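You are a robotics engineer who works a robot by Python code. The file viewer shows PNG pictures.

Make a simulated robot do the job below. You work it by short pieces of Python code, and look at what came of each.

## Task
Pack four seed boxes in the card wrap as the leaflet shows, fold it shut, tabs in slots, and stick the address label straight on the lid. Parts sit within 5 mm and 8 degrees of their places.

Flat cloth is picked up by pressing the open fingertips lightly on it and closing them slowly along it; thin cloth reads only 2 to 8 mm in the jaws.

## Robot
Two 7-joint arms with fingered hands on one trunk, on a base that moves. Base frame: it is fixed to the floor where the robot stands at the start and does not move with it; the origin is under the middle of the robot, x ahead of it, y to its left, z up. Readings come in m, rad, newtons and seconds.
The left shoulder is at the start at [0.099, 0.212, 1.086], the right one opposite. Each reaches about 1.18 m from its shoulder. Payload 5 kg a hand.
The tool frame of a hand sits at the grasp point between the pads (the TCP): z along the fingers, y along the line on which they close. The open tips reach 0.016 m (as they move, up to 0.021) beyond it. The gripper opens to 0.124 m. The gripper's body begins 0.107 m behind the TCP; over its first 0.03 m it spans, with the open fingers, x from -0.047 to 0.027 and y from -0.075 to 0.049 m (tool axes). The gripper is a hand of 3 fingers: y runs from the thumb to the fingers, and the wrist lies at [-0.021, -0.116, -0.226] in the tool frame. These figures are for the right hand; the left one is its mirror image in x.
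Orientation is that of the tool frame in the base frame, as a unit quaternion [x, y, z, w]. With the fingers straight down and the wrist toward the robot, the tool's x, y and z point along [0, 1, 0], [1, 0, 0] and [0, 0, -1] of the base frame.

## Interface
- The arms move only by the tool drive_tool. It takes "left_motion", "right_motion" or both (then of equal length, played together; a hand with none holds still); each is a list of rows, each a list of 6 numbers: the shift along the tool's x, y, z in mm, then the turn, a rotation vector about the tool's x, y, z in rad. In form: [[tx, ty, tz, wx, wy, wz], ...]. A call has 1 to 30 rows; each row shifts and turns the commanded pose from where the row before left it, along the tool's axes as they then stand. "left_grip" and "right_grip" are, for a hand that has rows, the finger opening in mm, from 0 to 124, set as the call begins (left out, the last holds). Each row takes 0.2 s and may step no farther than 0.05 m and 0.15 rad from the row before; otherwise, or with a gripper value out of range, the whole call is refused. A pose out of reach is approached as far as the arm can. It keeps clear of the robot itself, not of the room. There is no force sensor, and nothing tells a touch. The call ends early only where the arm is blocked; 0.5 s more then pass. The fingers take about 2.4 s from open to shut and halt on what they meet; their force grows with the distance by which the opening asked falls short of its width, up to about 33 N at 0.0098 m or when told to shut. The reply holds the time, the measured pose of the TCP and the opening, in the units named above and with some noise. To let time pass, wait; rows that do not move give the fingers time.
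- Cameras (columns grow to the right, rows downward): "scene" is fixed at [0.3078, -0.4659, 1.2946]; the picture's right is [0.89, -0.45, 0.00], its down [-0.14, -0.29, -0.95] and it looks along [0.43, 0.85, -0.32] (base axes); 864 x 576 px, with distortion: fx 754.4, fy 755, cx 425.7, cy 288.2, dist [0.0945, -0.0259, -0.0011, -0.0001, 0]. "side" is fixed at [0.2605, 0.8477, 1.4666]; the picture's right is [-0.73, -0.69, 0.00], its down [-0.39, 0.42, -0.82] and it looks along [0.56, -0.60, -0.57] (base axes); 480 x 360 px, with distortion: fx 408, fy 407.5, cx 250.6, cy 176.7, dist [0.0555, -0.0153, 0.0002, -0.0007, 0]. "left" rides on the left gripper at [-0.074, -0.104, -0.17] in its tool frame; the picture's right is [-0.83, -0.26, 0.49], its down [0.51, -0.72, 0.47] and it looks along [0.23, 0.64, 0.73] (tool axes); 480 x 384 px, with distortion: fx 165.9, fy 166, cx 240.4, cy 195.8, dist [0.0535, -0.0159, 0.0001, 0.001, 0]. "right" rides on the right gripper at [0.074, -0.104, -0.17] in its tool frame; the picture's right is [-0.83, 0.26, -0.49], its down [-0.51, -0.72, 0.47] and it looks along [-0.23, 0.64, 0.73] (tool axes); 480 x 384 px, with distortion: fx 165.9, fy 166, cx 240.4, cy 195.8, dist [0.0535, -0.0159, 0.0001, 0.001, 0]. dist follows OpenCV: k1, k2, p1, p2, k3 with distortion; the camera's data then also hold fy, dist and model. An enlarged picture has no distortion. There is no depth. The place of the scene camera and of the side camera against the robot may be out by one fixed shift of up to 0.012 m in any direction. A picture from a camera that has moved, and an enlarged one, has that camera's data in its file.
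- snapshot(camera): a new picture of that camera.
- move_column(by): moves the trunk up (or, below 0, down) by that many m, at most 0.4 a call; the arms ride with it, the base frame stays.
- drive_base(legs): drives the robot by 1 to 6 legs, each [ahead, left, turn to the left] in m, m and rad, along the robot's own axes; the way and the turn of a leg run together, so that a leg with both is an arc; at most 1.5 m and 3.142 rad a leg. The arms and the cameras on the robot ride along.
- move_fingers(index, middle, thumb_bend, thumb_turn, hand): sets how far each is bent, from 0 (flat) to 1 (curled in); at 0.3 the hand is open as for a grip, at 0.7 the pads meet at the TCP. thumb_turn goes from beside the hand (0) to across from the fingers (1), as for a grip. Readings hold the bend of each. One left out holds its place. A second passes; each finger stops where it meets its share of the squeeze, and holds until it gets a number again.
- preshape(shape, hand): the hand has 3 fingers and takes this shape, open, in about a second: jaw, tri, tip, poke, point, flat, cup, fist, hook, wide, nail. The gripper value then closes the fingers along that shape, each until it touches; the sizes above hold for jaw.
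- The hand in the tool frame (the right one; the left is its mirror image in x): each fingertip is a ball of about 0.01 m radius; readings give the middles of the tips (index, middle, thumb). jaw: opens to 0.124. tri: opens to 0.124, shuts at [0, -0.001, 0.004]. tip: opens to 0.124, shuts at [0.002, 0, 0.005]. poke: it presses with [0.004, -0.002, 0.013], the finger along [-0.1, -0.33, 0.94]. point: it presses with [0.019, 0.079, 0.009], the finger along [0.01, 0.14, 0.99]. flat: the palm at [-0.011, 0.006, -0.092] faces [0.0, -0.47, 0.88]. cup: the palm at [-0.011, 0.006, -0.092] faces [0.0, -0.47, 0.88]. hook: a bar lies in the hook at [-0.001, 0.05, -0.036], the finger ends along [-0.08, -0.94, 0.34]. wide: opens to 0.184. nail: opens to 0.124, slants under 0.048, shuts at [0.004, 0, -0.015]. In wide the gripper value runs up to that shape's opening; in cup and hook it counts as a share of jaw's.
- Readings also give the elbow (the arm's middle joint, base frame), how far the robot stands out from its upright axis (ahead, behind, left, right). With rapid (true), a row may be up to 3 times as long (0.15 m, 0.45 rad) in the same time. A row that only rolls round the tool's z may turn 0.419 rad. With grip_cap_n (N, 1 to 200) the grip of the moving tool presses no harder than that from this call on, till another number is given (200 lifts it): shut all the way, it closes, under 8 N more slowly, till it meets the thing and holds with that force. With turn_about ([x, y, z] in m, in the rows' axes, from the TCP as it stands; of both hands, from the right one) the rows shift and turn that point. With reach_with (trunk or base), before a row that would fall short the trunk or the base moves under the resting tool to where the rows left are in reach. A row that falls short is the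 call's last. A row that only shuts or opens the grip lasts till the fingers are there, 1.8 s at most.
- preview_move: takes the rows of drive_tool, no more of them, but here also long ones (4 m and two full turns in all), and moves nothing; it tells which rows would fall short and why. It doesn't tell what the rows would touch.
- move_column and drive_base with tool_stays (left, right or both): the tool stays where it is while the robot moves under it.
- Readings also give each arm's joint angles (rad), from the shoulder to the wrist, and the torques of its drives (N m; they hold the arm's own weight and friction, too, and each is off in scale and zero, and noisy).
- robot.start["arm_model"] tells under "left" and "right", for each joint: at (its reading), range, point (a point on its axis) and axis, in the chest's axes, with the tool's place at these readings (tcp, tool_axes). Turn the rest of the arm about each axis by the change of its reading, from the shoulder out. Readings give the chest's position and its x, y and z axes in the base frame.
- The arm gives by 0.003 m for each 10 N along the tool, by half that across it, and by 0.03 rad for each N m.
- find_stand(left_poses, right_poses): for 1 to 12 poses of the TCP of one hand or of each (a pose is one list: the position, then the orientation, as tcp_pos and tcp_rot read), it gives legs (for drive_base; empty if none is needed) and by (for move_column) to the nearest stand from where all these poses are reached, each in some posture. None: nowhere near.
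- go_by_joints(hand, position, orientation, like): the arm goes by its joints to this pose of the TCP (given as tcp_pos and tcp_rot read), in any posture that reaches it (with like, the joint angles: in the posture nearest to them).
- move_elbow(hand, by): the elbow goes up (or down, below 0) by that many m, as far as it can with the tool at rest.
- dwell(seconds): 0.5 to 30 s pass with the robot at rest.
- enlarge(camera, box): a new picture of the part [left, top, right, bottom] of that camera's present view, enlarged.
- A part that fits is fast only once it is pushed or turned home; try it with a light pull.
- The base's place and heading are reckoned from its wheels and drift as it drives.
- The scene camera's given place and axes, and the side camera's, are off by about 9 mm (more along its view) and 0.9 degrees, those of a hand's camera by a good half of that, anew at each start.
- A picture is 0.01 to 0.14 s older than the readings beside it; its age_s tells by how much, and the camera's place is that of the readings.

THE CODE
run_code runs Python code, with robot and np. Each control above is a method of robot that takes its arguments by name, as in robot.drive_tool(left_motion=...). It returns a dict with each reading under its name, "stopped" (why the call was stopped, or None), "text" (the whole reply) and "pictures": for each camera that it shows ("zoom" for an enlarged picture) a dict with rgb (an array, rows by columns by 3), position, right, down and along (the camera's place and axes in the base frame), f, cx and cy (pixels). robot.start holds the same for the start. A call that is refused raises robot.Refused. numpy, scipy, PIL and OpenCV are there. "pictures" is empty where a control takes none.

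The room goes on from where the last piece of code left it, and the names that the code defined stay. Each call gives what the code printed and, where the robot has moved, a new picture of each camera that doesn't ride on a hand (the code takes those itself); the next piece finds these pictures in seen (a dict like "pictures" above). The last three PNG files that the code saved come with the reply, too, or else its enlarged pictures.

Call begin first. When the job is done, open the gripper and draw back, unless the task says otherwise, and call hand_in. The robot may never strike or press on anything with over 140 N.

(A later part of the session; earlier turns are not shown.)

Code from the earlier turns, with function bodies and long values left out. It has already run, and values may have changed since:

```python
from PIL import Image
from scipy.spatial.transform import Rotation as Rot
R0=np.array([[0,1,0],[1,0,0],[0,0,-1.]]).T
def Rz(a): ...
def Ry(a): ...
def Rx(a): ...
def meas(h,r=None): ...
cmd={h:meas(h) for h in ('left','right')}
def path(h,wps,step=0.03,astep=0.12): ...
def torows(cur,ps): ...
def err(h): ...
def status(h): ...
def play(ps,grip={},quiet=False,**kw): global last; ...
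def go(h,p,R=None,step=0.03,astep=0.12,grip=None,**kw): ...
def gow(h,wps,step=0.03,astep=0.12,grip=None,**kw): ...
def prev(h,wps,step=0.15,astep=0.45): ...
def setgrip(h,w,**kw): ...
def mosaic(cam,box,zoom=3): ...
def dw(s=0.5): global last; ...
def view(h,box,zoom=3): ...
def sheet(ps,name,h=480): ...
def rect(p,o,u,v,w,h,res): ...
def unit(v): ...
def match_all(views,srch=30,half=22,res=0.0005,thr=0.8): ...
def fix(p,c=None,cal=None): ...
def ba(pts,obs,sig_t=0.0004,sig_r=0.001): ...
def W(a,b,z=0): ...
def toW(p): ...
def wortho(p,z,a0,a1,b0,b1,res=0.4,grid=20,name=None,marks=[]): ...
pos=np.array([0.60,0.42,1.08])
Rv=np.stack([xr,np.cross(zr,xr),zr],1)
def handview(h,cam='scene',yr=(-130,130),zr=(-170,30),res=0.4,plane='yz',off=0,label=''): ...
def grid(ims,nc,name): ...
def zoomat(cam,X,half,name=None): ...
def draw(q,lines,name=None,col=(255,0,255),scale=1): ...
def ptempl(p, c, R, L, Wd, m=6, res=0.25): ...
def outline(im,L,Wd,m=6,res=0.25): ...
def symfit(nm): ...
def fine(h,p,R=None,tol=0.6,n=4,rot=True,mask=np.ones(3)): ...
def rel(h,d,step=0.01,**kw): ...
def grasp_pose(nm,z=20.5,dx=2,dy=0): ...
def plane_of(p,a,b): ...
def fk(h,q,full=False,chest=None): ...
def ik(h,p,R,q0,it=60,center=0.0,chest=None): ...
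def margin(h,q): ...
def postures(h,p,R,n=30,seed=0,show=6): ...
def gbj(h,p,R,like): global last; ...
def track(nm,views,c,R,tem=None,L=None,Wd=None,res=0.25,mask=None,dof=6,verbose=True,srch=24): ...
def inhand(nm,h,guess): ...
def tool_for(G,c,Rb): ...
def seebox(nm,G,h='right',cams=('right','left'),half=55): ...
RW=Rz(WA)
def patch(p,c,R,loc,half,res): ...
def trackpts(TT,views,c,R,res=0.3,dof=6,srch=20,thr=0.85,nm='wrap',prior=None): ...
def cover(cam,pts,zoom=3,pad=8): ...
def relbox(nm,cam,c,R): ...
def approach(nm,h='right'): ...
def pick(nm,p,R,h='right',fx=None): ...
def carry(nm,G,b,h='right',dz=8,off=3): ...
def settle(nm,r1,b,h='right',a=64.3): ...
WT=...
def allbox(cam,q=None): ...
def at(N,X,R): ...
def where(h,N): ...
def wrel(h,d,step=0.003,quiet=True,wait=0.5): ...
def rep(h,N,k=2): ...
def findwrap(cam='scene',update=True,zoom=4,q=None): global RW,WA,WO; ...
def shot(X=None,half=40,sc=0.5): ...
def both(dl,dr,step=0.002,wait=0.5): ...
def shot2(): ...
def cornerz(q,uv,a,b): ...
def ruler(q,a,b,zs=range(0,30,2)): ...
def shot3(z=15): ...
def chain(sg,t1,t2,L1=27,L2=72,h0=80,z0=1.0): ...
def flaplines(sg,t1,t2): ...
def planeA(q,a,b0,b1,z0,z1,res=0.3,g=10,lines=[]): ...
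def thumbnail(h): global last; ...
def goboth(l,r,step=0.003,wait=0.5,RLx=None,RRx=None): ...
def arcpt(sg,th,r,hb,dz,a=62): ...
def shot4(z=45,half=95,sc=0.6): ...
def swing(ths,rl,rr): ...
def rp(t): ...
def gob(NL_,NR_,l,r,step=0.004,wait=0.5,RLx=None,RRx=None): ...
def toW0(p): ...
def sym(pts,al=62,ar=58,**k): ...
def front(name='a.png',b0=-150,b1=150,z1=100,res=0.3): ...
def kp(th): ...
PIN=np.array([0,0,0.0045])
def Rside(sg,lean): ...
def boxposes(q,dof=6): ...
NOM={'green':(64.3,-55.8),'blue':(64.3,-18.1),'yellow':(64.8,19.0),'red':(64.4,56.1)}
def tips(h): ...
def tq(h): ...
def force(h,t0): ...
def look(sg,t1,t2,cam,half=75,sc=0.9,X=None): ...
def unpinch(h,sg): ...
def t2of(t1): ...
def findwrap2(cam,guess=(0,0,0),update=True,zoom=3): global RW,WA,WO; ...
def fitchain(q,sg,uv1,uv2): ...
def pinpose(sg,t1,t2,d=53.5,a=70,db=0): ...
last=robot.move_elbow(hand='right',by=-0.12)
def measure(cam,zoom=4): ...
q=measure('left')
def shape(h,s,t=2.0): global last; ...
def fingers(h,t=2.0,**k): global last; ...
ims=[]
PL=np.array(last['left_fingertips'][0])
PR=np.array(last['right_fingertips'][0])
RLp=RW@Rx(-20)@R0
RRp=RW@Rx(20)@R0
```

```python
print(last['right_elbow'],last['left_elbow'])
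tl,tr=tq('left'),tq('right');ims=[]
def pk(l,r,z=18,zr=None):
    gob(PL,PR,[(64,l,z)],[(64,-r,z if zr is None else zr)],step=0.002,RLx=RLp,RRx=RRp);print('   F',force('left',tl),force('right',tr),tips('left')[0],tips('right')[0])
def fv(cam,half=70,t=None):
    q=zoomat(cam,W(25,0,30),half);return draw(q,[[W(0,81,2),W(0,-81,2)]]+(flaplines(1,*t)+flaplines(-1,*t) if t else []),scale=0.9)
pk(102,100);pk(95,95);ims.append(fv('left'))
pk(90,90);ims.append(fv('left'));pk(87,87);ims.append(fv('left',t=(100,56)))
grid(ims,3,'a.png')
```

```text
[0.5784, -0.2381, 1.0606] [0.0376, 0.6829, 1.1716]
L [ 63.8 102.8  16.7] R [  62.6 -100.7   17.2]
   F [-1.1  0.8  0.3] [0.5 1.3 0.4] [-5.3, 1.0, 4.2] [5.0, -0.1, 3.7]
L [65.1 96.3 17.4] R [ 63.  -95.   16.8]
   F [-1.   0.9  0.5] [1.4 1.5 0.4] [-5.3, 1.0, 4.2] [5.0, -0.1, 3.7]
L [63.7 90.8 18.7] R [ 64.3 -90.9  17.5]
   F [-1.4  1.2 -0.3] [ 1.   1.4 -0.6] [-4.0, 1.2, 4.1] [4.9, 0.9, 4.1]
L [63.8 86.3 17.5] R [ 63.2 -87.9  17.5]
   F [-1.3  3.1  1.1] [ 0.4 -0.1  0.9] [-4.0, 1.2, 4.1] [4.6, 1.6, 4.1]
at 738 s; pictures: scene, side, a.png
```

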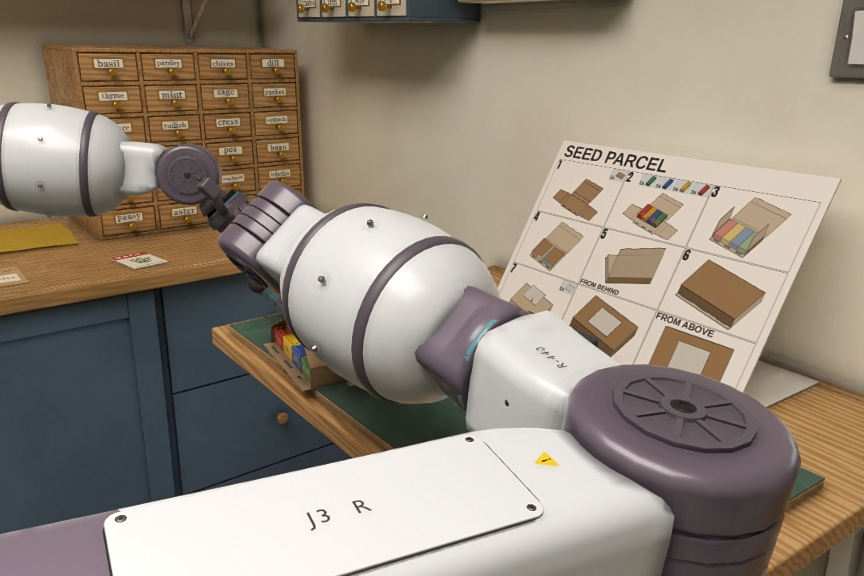

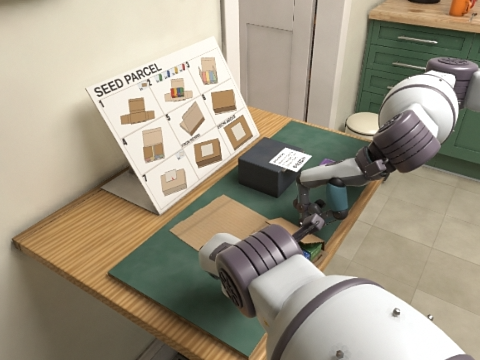

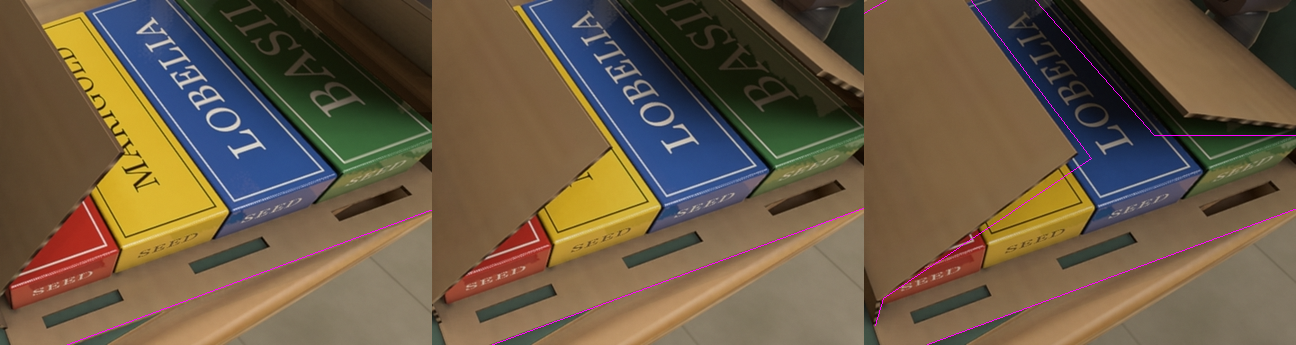

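```python
ims=[]
pk(85,85);ims.append(fv('left',t=(100,56)))
pk(83.5,83);ims.append(fv('left',t=(100,56)))
dw(1.5)
pk(110,110)
q=measure('left');ims.append(fv('left',t=(70,56)))
grid(ims,3,'a.png')
```

```text
L [62.8 85.9 18.3] R [ 63.4 -85.5  18.1]
   F [-1.2  4.9  0.2] [ 0.8 -2.1 -1.1] [-4.0, 1.2, 4.1] [4.4, 1.8, 3.7]
L [64.3 86.7 18.5] R [ 63.7 -85.3  18.6]
   F [-2.2  9.5  1.5] [ 0.6 -6.9 -0.1] [-4.0, 1.2, 4.1] [3.9, 3.3, 4.9]
L [ 64.2 110.8  17.4] R [  63.  -110.3   16.8]
   F [ 0.4  0.4 -0.5] [ 1.5  0.8 -0.3] [-4.0, 0.7, 3.8] [5.6, 1.9, 3.7]
wrap W [ 1.8 -2.6  2.1] ypr [1.14 0.   0.  ] n 7 med 0.13
green [ 64. -54.  26.] [-0.1  0.   0. ]
blue [ 64.2 -17.2  26. ] [-0.1  0.   0. ]
track fail yellow 3
track fail red 1
at 746 s; pictures: scene, side, a.png
```

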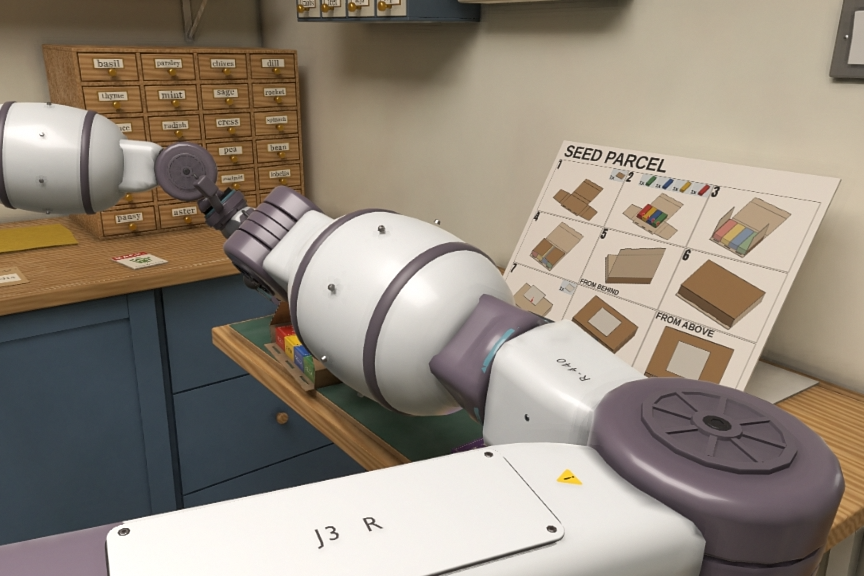

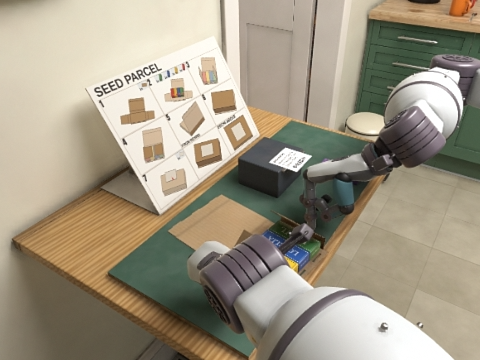

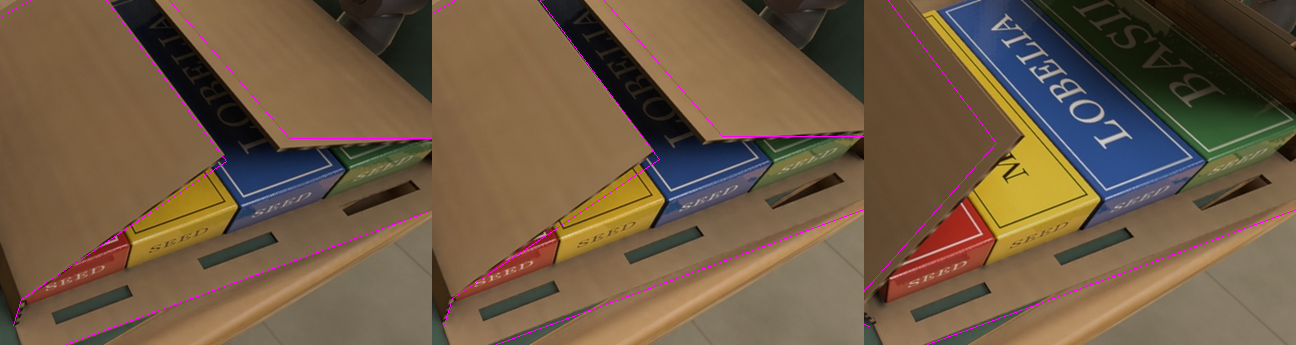

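```python
findwrap2('left')
FT=np.array([0.001,0.1223,-0.024])
for p_ in (15,25):
    Rh=RW@Ry(-p_)@Rz(28)@R0;pp=at(FT,W(62,0,38),Rh)
    print('pitch',p_,'wrist',pp[0]+Rh@[-0.021,-0.116,-0.226],'cam',toW(pp[0]+Rh@[0.074,-0.104,-0.17]).round(0))
    postures('right',*pp,n=24,show=5)
    prev('right',[(cmd['right'][0]+[0,0,0.12],None),(pp[0]+[-0.05,-0.03,0.1],Rh),pp])
print(last['right_joint angles'],last['left_joint angles'],last['chest position'])
```

```text
wrap W [ 1.8 -2.6  2.1] ypr [1.15 0.   0.  ] n 7 med 0.09
wrap now [-8.3  5.7  0. ] -7.41
pitch 15 wrist [0.3616 0.2671 1.0725] cam [-202.  -42.  118.]
[ 2.12 -0.11 -1.55  2.03  0.62 -1.72  1.46] margin 0.28 elbow [ 0.57 -0.12  1.05]
[ 2.44 -0.13 -1.74  2.03 -2.32  1.5  -1.43] margin 0.27 elbow [ 0.56 -0.11  1.19]
[ 1.72 -0.16 -1.32  2.03  0.29 -1.91  1.06] margin 0.09 elbow [ 0.52 -0.1   0.88]
[ 1.42 -0.26 -1.17  2.03 -0.02 -1.96  0.71] margin 0.05 elbow [ 0.43 -0.06  0.78]
every row is in reach
right fingertips at the last pose, as now bent (base frame): [[0.506, 0.352, 0.875], [0.494, 0.333, 0.934], [0.485, 0.351, 0.925]]
pitch 25 wrist [0.3404 0.266  1.0277] cam [-212.  -42.   71.]
[ 2.45 -0.19 -1.83  2.05 -2.49  1.58 -1.35] margin 0.21 elbow [ 0.55 -0.09  1.19]
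[ 1.94 -0.12 -1.56  2.05  0.29 -1.83  1.3 ] margin 0.18 elbow [ 0.55 -0.12  0.96]
[ 1.36 -0.22 -1.25  2.05 -0.23 -1.85  0.66] margin 0.16 elbow [ 0.41 -0.07  0.75]
[ 1.18 -0.29 -1.17  2.05  2.76  1.79 -2.68] margin 0.10 elbow [ 0.35 -0.04  0.71]
[ 1.04 -0.35 -1.11  2.05 -0.49 -1.72  0.31] margin 0.05 elbow [ 0.29 -0.02  0.69]
every row is in reach
right fingertips at the last pose, as now bent (base frame): [[0.517, 0.353, 0.859], [0.495, 0.333, 0.915], [0.488, 0.351, 0.905]]
[2.15, 0.126, -1.463, 1.984, 0.853, -1.543, 1.909] [1.494, 1.831, -0.939, 1.997, 1.885, -0.74, 0.265] [0.0838, -0.0005, 1.098]
at 746 s; pictures: scene, side, 1140_zoom.png, 1141_zoom.png, 1142_zoom.png
```

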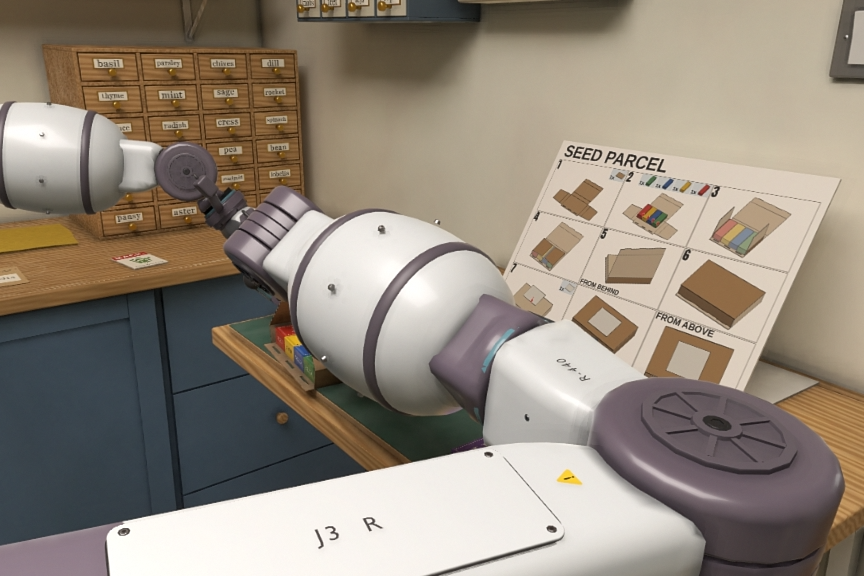

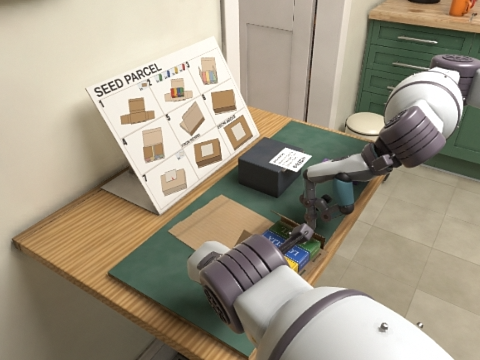

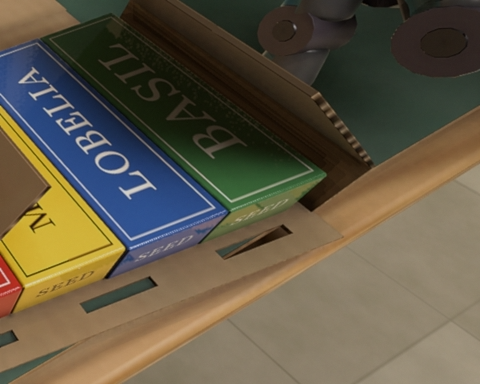

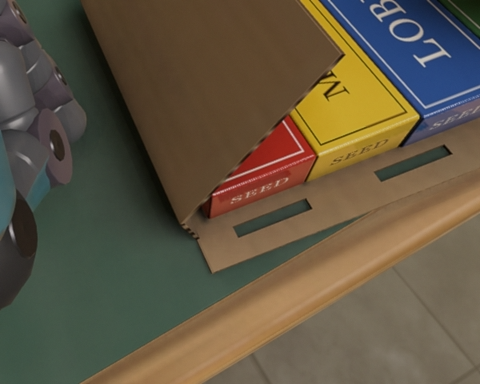

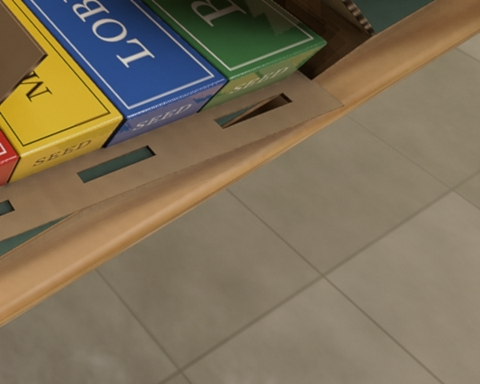

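```python
def tiny(): Image.new('RGB',(4,4)).save('z.png')
gob(PL,PR,[(64,130,150)],[(50,-150,150)],step=0.02,RLx=RLp,RRx=RRp)
Rh=RW@Ry(-18)@Rz(28)@R0
pw=at(FT,W(0,-90,150),Rh)
go('right',pw[0],Rh,astep=0.1);shape('right','flat',3);print(tips('right'),last['right_elbow'])
shape('left','jaw',3)
RL=Rside(1,0);BC=np.array([0,0,0.0045])
gow('left',[at(BC,W(85,0,150),RL)],astep=0.1,grip=116,quiet=True)
gow('left',[at(BC,W(85,0,84),RL)],step=0.01,quiet=True);dw();print(where('left',BC),tips('left'))
ims=[draw(zoomat('right',W(50,0,50),70),flaplines(1,72,55)+flaplines(-1,72,60),scale=1.2)];ims[0].save('a.png')
```

```text
L [ 64.5 130.8 147.4] R [  53.8 -150.1  149.8]
right t=750.2 pos [0.4509 0.2549 0.9868] err mm [-0.1  0.4  1.6] deg [ 0.2 -0.3  0.2] w 0.0 q [ 2.5   0.01 -1.52  2.31  0.94 -1.71  1.7 ]
[[16.1, 116.6, -27.9], [-15.2, 131.3, -23.8], [50.6, 68.4, -57.9]] [0.5569, -0.1826, 1.2358]
[84.8 -0.  82.5] [[-9.0, 66.9, 5.2], [16.5, 68.6, 4.5], [-0.1, -69.3, 2.5]]
at 764 s; pictures: scene, side, a.png
```

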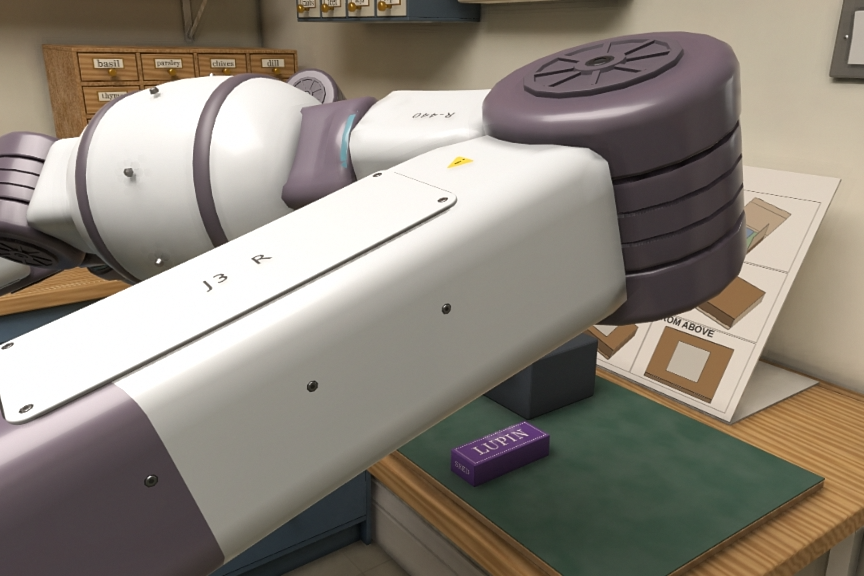

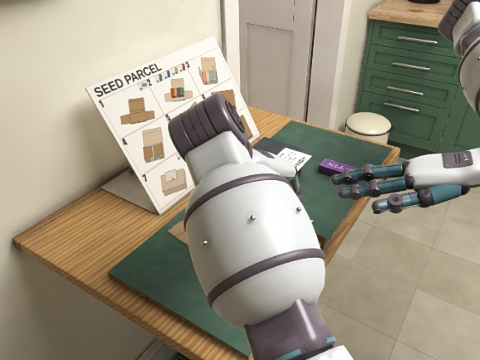

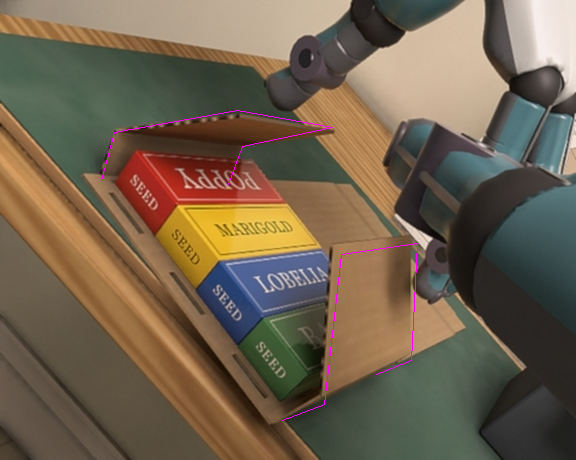

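```python
ims=[];tl=tq('left')
def rv(X=None,half=60,lines=[],sc=0.8,cam='right'): return draw(zoomat(cam,W(50,0,40) if X is None else X,half),lines,scale=sc)
for z,w in((72,108),(68,92),(62,77),(56,66),(51,58),(45,52),(41,48)):
    gow('left',[at(BC,W(85,0,z),RL)],step=0.002,grip=w,quiet=True,grip_cap_n=10);dw(0.5)
    print(where('left',BC),last['left_gripper_width'],force('left',tl))
    if z in(62,51,41): ims.append(rv())
grid(ims,3,'a.png')
```

```text
[85.8 -1.  71.3] 0.1092 [ 0.5 -1.3 -0.2]
[84.2  1.  66.2] 0.086 [-0.1 -0.2 -0.8]
[83.6  0.6 61. ] 0.0738 [ 1.  -0.5 -0.3]
[84.3  1.5 54.5] 0.0628 [ 1.8 -1.4  0.1]
[84.4  1.  50.2] 0.0559 [ 2.3 -1.9  0.4]
[85.5  1.2 45.4] 0.0498 [ 2.6 -1.8  0.3]
[85.  -0.1 39.8] 0.0473 [ 2.8 -1.8  0.8]
at 777 s; pictures: scene, side, a.png
```

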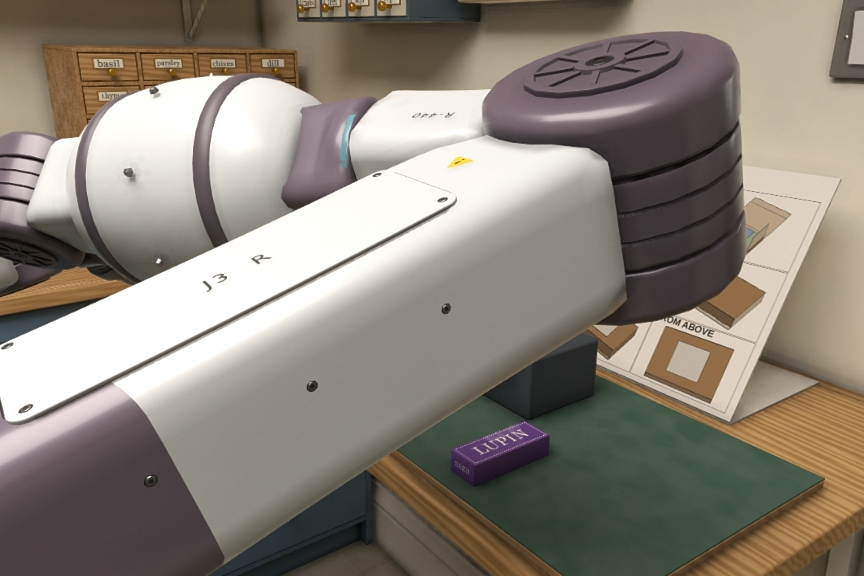

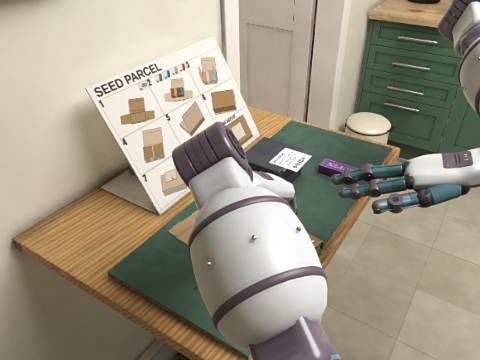

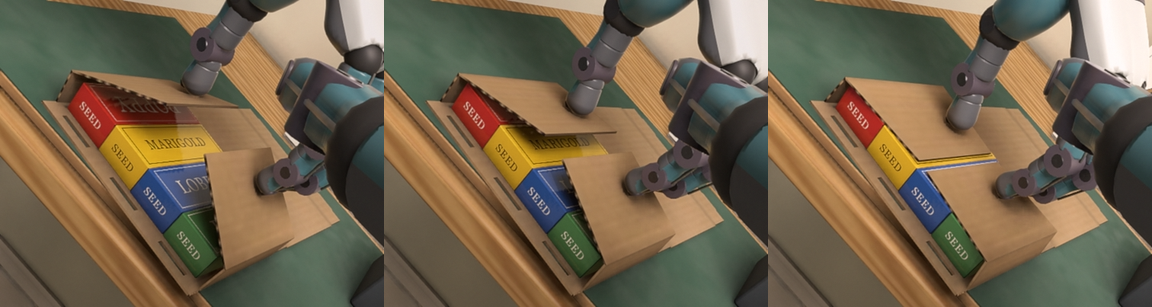

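```python
print(tips('right'),last['right_bend'])
ti,tm=np.array(last['right_fingertips'][0]),np.array(last['right_fingertips'][1]);FT=(ti+tm)/2
u=unit(ti-tm);fw=np.array([0,np.cos(np.radians(18)),np.sin(np.radians(18))]);fw=unit(fw-u*(fw@u))
Rh=RW@np.stack([fw,u,np.cross(fw,u)],1).T
print(Rot.from_matrix(RW.T@Rh@R0.T).as_euler('ZYX',degrees=True),np.linalg.norm(ti-tm),'thumb',toW(at(FT,W(52,0,38),Rh)[0]+Rh@last['right_fingertips'][2]))
gow('right',[at(FT,W(5,0,75),Rh)],step=0.015,quiet=True)
gow('right',[at(FT,W(50,0,44),Rh)],step=0.008,quiet=True);dw();tr=tq('right');print(where('right',FT))
ims=[rv(cam='left',half=70,sc=1)]
for i in range(5):
    wrel('right',[0,0,-2.5]);F=force('right',tr);print(where('right',FT),F,tips('right'))
    if F[2]>4: break
ims+=[rv(cam='left',half=70,sc=1),rv(sc=1)];grid(ims,3,'a.png')
```

```text
[[16.2, 117.5, -28.0], [-15.2, 131.3, -23.8], [50.6, 68.4, -57.9]] [0.0, 0.0, 0.7, 0.0]
[-24.8292 -17.9993   0.518 ] 0.034554883880574684 thumb [15.4784 71.7797 51.5591]
[ 58.4 -19.3  78.5]
[ 59.7 -17.5  74.8] [-0.3 -1.1  0.9] [[16.8, 117.5, -27.1], [-14.9, 131.6, -25.7], [50.6, 68.4, -57.9]]
[ 56.8 -17.7  73.7] [1.3 0.3 2.5] [[16.8, 117.5, -27.1], [-15.4, 131.5, -24.1], [50.6, 68.4, -57.9]]
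[ 57.1 -17.   72.4] [0.8 1.5 4. ] [[16.8, 117.5, -27.1], [-14.9, 131.3, -24.5], [50.6, 68.4, -57.9]]
[ 57.8 -17.2  70.2] [2.9 2.7 3.1] [[15.6, 117.6, -29.4], [-14.4, 131.3, -24.0], [50.6, 68.4, -57.9]]
[ 56.2 -16.7  67.9] [3.  3.  2.7] [[15.6, 117.6, -29.4], [-15.4, 131.0, -23.9], [50.6, 68.4, -57.9]]
at 788 s; pictures: scene, side, a.png
```

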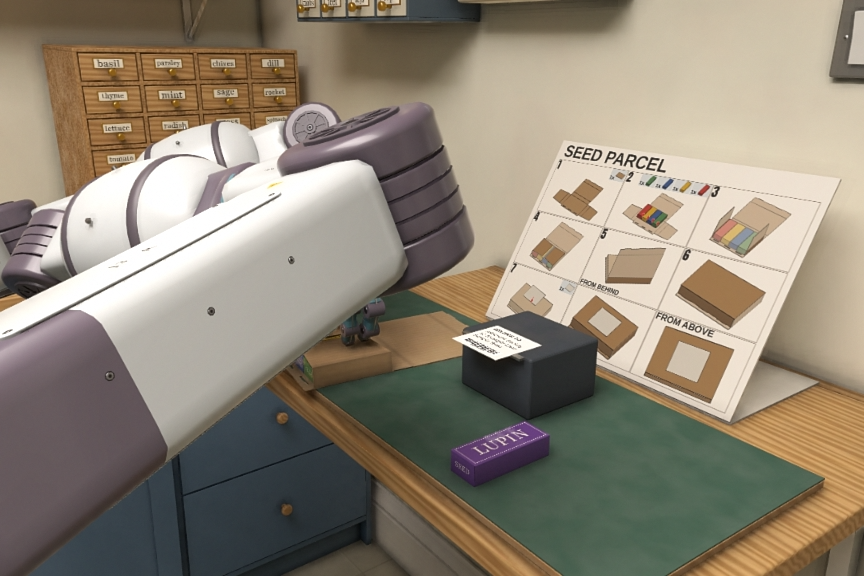

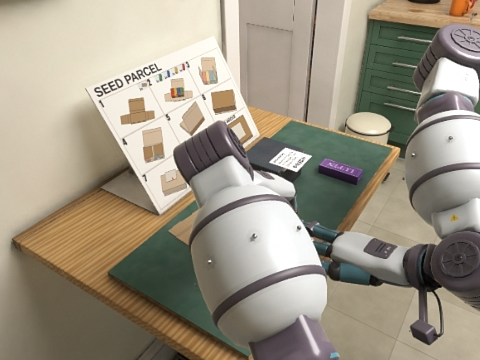

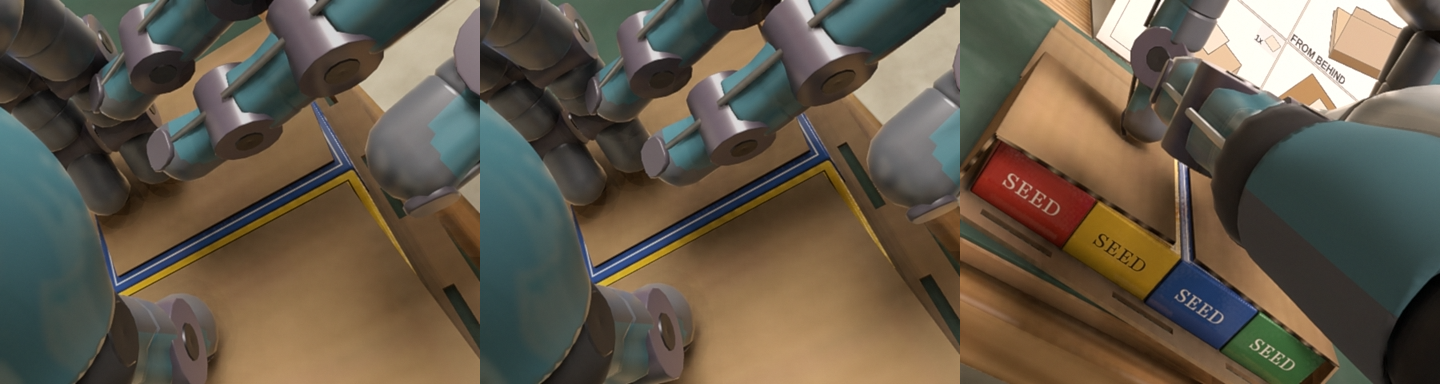

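```python
status('right');status('left');print(last['text'][:300]);print(last['chest position'],last['right_elbow'])
print('cmd',toW(cmd['right'][0]+cmd['right'][1]@FT))
r=robot.preview_move(right_motion=[[0,0,0,0,0,0]]);print(r['text'])
m=meas('right');print([ (m[0]+m[1]@t).round(3) for t in last['right_fingertips']],[ (cmd['right'][0]+cmd['right'][1]@t).round(3) for t in last['right_fingertips']])
```

```text
right t=787.8 pos [0.4861 0.3919 0.8942] err mm [  0.2 -59.   34.6] deg [-4.2 -0.2 20.3] w 0.0 q [ 2.47 -0.41 -1.71  1.79  0.99 -1.91  2.13]
left t=787.8 pos [0.624  0.4104 0.9361] err mm [ 0.7 -1.1 -0.6] deg [ 0.3 -0.1  0. ] w 0.0459 q [ 1.59  1.28 -0.66  1.8   2.04 -1.58 -1.  ]
time: 787.8
left_tcp_pos: [0.624, 0.4104, 0.9361]
left_tcp_rot: [1.0, 0.025, 0.001, -0.003]
left_gripper_width: 0.0459
left_shape: jaw
left_bend: [0.55, 0.56, 0.55, 1.0]
left_fingertips: [[-0.0082, 0.0337, 0.0055], [0.0148, 0.031, 0.0034], [-0.0012, -0.0327, 0.0032]]
left_joint angles: [1.588, 1.285
[0.0842, -0.0008, 1.0967] [0.511, 0.013, 1.1898]
cmd [50.   0.  31.5]
every row is in reach
right fingertips at the last pose, as now bent (base frame): [[0.591, 0.404, 0.954], [0.604, 0.373, 0.955], [0.538, 0.442, 0.965]]
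[array([0.588, 0.409, 0.959]), array([0.602, 0.377, 0.96 ]), array([0.533, 0.446, 0.968])] [array([0.587, 0.427, 0.924]), array([0.589, 0.392, 0.923]), array([0.548, 0.48 , 0.936])]
at 788 s; pictures: scene, side
```

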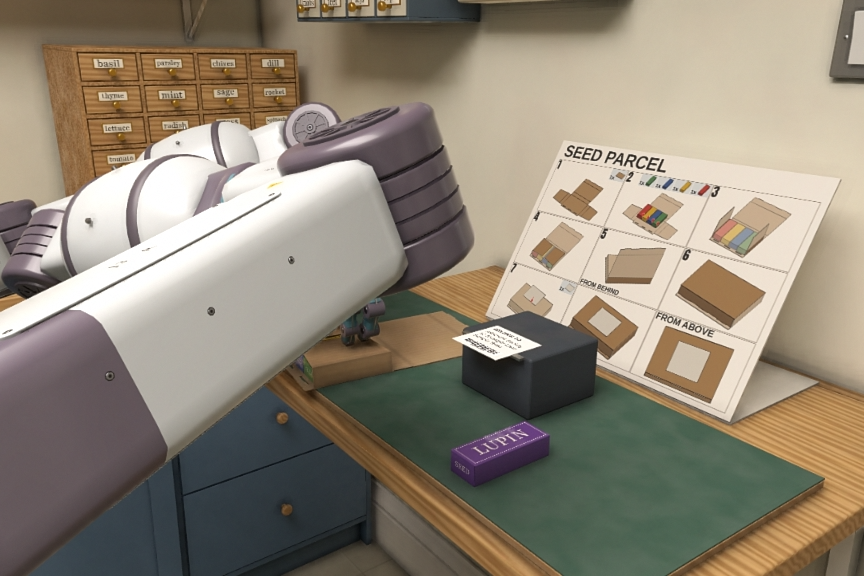

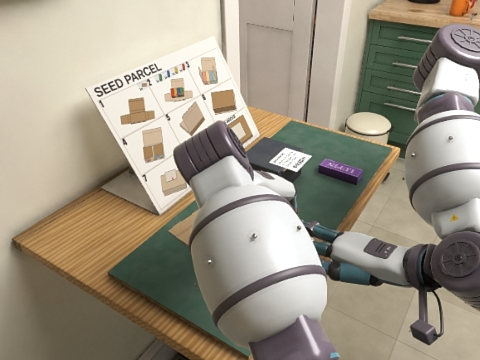

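```python
_play=play
def play(ps,grip={},quiet=False,tolmm=14,**kw):
    global last
    n=max(len(v) for v in ps.values())
    ps={h:v+[v[-1]]*(n-len(v)) for h,v in ps.items()}
    for i in range(0,n,30):
        a={}
        for h,v in ps.items():
            a[h+'_motion']=torows(cmd[h],v[i:i+30])
            if i==0 and grip.get(h) is not None: a[h+'_grip']=grip[h]
        last=robot.drive_tool(**a,**kw)
        for h,v in ps.items(): cmd[h]=v[i:i+30][-1]
        extra=[l for l in last['text'].split('\n') if 'short' in l or 'reach' in l or 'block' in l]
        bad=any(np.linalg.norm(err(h)[0])>tolmm or np.linalg.norm(err(h)[1])>4 for h in ps)
        if last['stopped'] or extra or bad:
            print('PROBLEM',last['stopped'],extra)
            for h in ps: status(h); cmd[h]=meas(h)
            raise RuntimeError('stopped')
    if not quiet:
        for h in ps: status(h)
    return last
def resync(h):
    dw(0.6);m=meas(h);r=robot.preview_move(**{h+'_motion':[[0,0,0,0,0,0]]})['text'];import re
    tp=np.array(eval(r[r.index('[['):r.index(']]')+2]));d=(tp-np.array([m[0]+m[1]@t for t in last[h+'_fingertips']])).mean(0)
    cmd[h]=(m[0]+d,m[1]);print('resync',h,(d*1000).round(1))
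resync('right')
wrel('right',[-15,0,8],step=0.004);wrel('right',[-35,-25,5],step=0.008);resync('right');status('right')
ti,tm=np.array(last['right_fingertips'][0]),np.array(last['right_fingertips'][1]);FT=(ti+tm)/2
def holdR(yaw,pitch):
    from scipy.optimize import brentq
    f=lambda r:((Rz(yaw)@Rx(r)@Ry(-pitch)@R0)@(ti-tm))[2]
    r=brentq(f,-30,30);R=Rz(yaw)@Rx(r)@Ry(-pitch)@R0;print('roll',round(r,1),'index-mid',(R@(ti-FT)*1000).round(1),'thumb',(R@(last['right_fingertips'][2]-FT)*1000).round(1));return RW@R
Rh=holdR(14,16)
prev('right',[at(FT,W(5,0,70),Rh),at(FT,W(42,0,44),Rh),at(FT,W(70,0,30),Rh)])
print(ik('right',*at(FT,W(42,0,38),Rh),last['right_joint angles']))
```

```text
resync right [ 3.3 -4.3 -4.8]
resync right [-0.4  1.9  0.5]
right t=793.4 pos [0.4391 0.362  0.9038] err mm [ 0.4 -1.9 -0.5] deg [0. 0. 0.] w 0.0 q [ 2.46 -0.41 -1.66  1.91  1.05 -2.01  2.24]
roll -0.7 index-mid [-11.1  13.8  -0. ] thumb [-72.4  33.6  14.6]
every row is in reach
right fingertips at the last pose, as now bent (base frame): [[0.597, 0.424, 0.921], [0.619, 0.398, 0.922], [0.534, 0.442, 0.936]]
(array([ 2.4461, -0.2698, -1.7384,  1.9876,  0.8478, -1.6629,  2.0152]), np.float64(7.410502179671977e-07))
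at 793 s; pictures: scene, side
```

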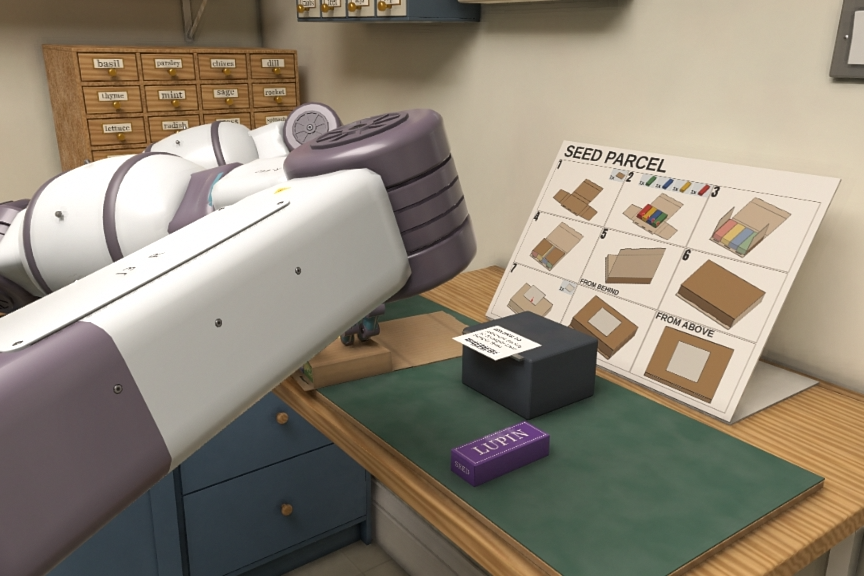

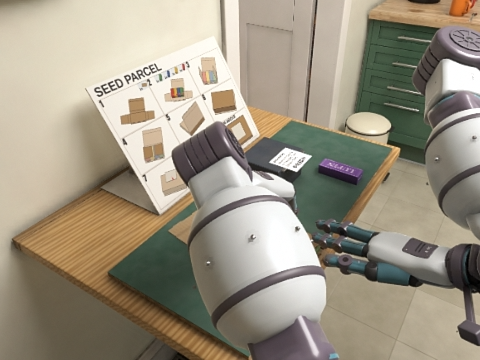

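```python
gow('right',[at(FT,W(5,0,70),Rh)],step=0.015,astep=0.08)
gow('right',[at(FT,W(42,0,45),Rh)],step=0.008,quiet=True);dw();tr=tq('right');print(where('right',FT))
for i in range(6):
    wrel('right',[0,0,-2.5]);F=force('right',tr);print(where('right',FT),F,tips('right'))
    if F[2]>4: break
ims=[rv(cam='left',half=70,sc=1),rv(sc=1)];grid(ims,2,'a.png')
```

```text
right t=794.9 pos [0.4364 0.3726 0.9008] err mm [-0.3 -1.2 -1.1] deg [-0.2 -0.3  0.1] w 0.0 q [ 2.48 -0.3  -1.67  2.04  0.91 -1.74  2.04]
[40.2  0.7 44.9]
[41.1 -0.6 42.6] [0.1 0.6 0. ] [[15.9, 116.7, -27.4], [-15.4, 131.0, -23.9], [50.6, 68.4, -57.9]]
[40.5  0.7 39.9] [0.  0.1 0.3] [[16.1, 119.3, -30.1], [-15.4, 131.0, -23.9], [50.6, 68.4, -57.9]]
[40.5  0.8 37.1] [0.9 0.7 0.3] [[16.1, 119.3, -30.1], [-15.4, 131.0, -23.9], [50.6, 68.4, -57.9]]
[41.5  0.1 37.8] [2.7 1.7 5.4] [[16.1, 119.3, -30.1], [-14.6, 128.8, -21.7], [50.6, 68.4, -57.9]]
at 802 s; pictures: scene, side, a.png
```

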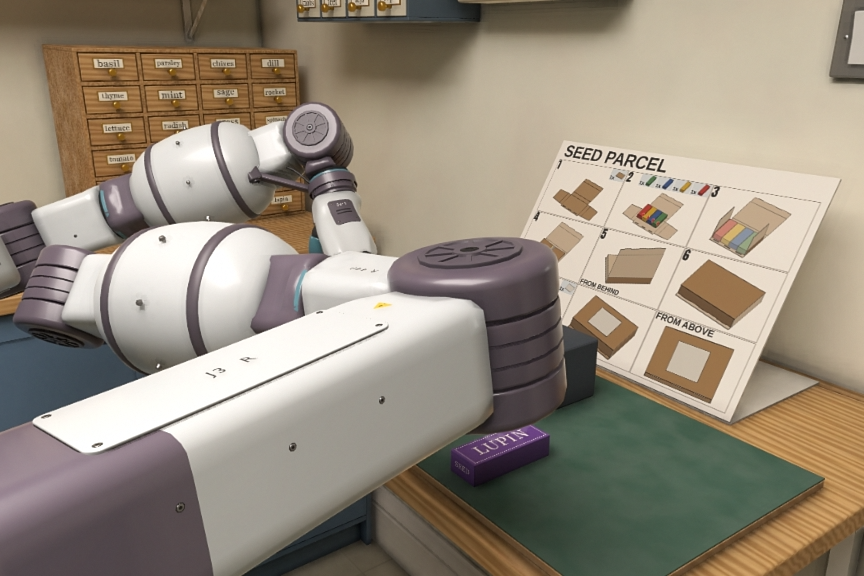

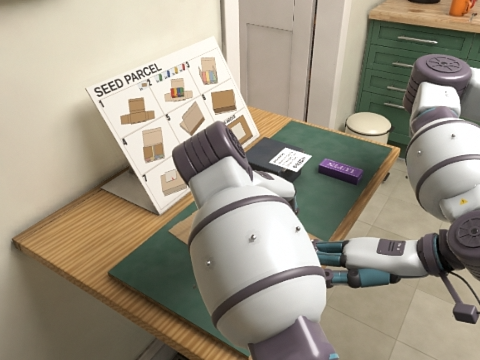

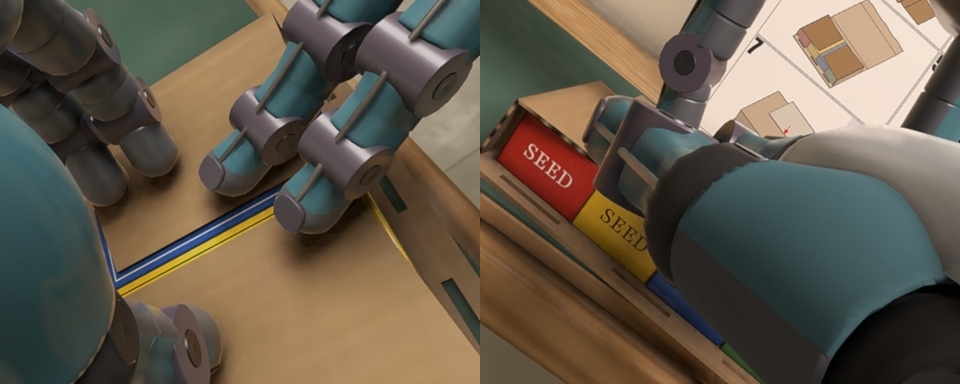

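```python
wrel('left',[0,0,70],step=0.008,wait=0)
wrel('right',[0,0,6]);wrel('right',[21,0,0],step=0.003);tr=tq('right');print(where('right',FT))
for i in range(8):
    wrel('right',[0,0,-2.5]);F=force('right',tr)
    if F[2]>10: break
print(where('right',FT),F,tips('right'))
RN=RW@R0
gow('left',[(W(190,40,130),Rside(1,0)),(W(215,20,120),RN)],step=0.02,astep=0.1)
shape('left','nail',2);setgrip('left',30,quiet=True);dw(1);print(tips('left'))
fingers('left',2,thumb_bend=1.0);print(tips('left'),last['left_bend'])
q=cover('left',[W(100,100),W(100,-100),W(360,100),W(360,-100)],3);wortho(q,2,90,380,-140,140,0.4,20,'a.png');
```

```text
[63.2  1.1 40.3]
[61.4  0.  33.3] [ 3.1  1.6 13.1] [[15.6, 119.0, -30.9], [-14.4, 132.0, -25.1], [50.6, 68.4, -57.9]]
left t=822.4 pos [0.7508 0.4376 1.0117] err mm [-1.3 -0.3  0.5] deg [ 0.  -0.2 -0. ] w 0.0487 q [ 1.85  1.21 -0.79  1.86  1.2  -1.5   0.58]
[[-4.5, 25.5, -15.0], [12.3, -3.6, -56.2], [-2.4, -26.3, -16.8]]
[[-4.4, 31.3, -13.1], [12.3, -3.6, -56.2], [-9.2, 16.1, -20.2]] [0.65, 0.93, 0.83, 1.0]
at 832 s; pictures: scene, side, a.png
```

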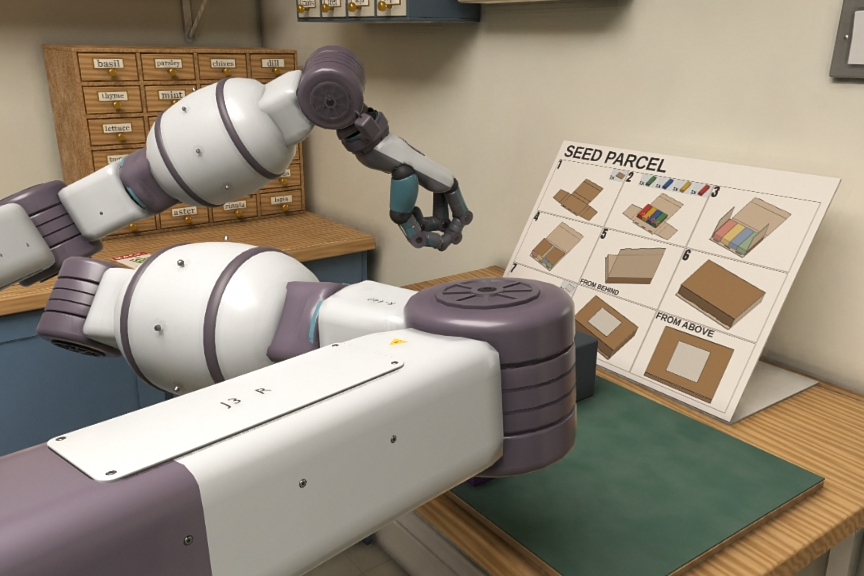

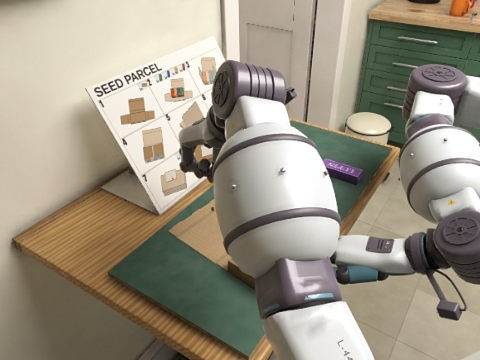

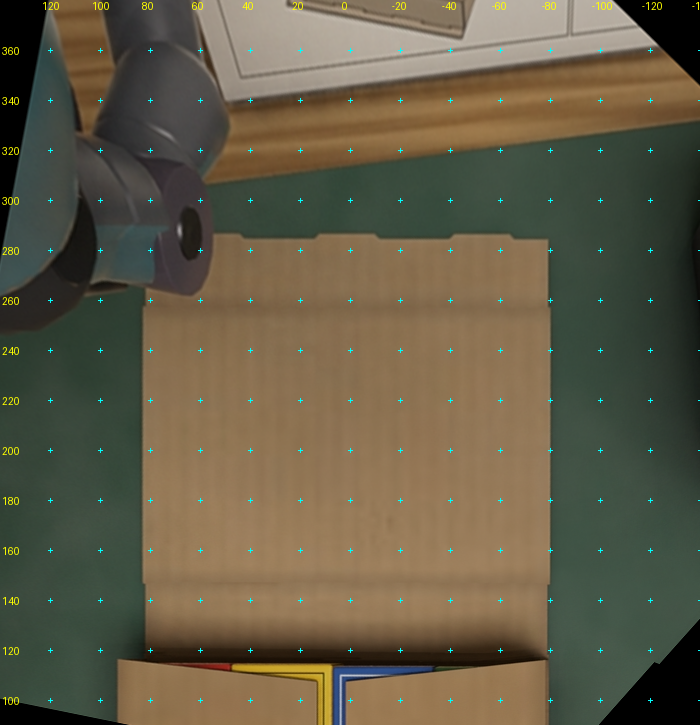

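```python
shape('left','jaw',2.5);shape('left','flat',3)
for i in range(3):
    fingers('left',1.5,index=0.8,middle=1.0);print(tips('left'),last['left_bend'])
    if last['left_bend'][0]>0.78 and last['left_bend'][1]>0.97: break
ims=[handview('left',yr=(-90,70),zr=(-110,10),res=0.3,label='index hook'),handview('left',yr=(-35,35),zr=(-50,5),res=0.14,off=-7,label='')]
grid(ims,2,'a.png')
```

```text
[[-12.9, 54.0, 9.1], [16.1, 74.0, 11.5], [-51.2, 69.1, -58.0]] [0.39, 0.28, 0.34, 0.17]
[[-8.0, -0.7, -1.4], [15.0, 10.7, 3.0], [-51.2, 69.1, -58.0]] [0.74, 0.7, 0.34, 0.17]
[[-8.0, -14.7, -16.6], [15.0, -26.2, -31.9], [-51.2, 69.1, -58.0]] [0.8, 0.86, 0.34, 0.1]
index hook 0.0866 [[-0.008, -0.0147, -0.0166], [0.015, -0.0262, -0.0319], [-0.0512, 0.0691, -0.058]] [0.8, 0.86, 0.34, 0.1]
 0.0866 [[-0.008, -0.0147, -0.0166], [0.015, -0.0262, -0.0319], [-0.0512, 0.0691, -0.058]] [0.8, 0.86, 0.34, 0.1]
at 848 s; pictures: scene, side, a.png
```

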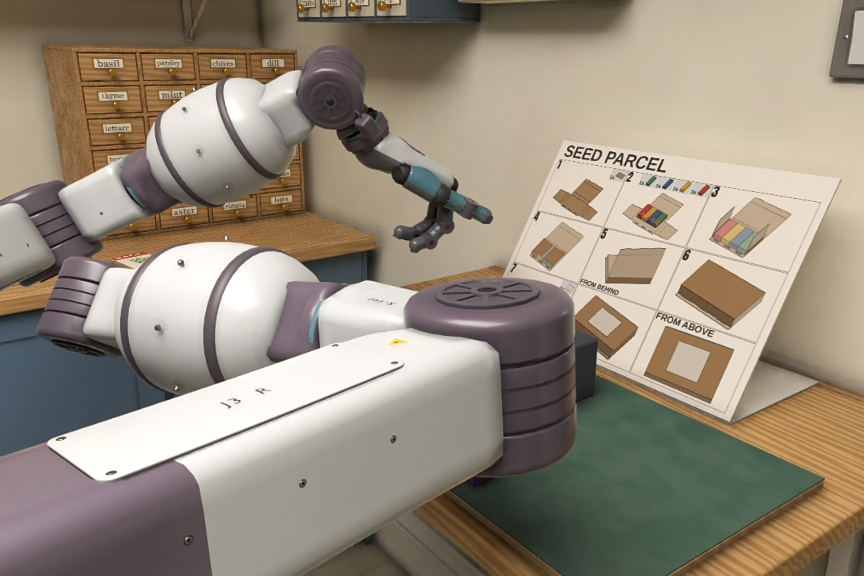

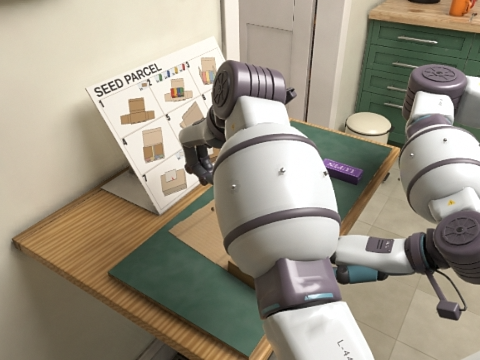

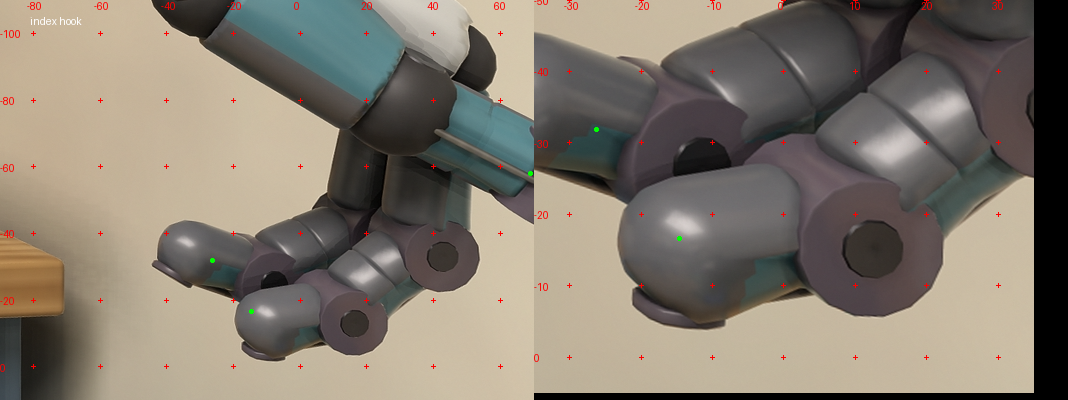

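```python
for i in range(2):
    fingers('left',1.0,middle=1.0);
print(tips('left'),last['left_bend'])
fingers('left',1.0,thumb_bend=1.0,thumb_turn=0.0);print(tips('left'),last['left_bend'])
fingers('left',1.0,thumb_bend=1.0,thumb_turn=0.0);print(tips('left'),last['left_bend'])
ims=[handview('left',yr=(-60,100),zr=(-110,10),res=0.3,label='index hook'),rv(W(200,20,130),110,cam='left',sc=1)]
grid(ims,2,'a.png')
```

```text
[[-8.0, -14.7, -16.6], [13.0, -18.2, -59.7], [-51.2, 69.1, -58.0]] [0.8, 0.95, 0.34, 0.1]
[[-8.0, -14.7, -16.6], [13.0, -9.0, -69.0], [-56.3, 54.5, -57.8]] [0.8, 0.99, 0.89, 0.13]
[[-8.0, -14.7, -16.6], [13.0, -9.0, -69.0], [-50.3, 51.2, -62.8]] [0.8, 1.0, 1.0, 0.12]
index hook 0.0746 [[-0.008, -0.0147, -0.0166], [0.013, -0.009, -0.069], [-0.0503, 0.0512, -0.0628]] [0.8, 1.0, 1.0, 0.12]
at 858 s; pictures: scene, side, a.png
```

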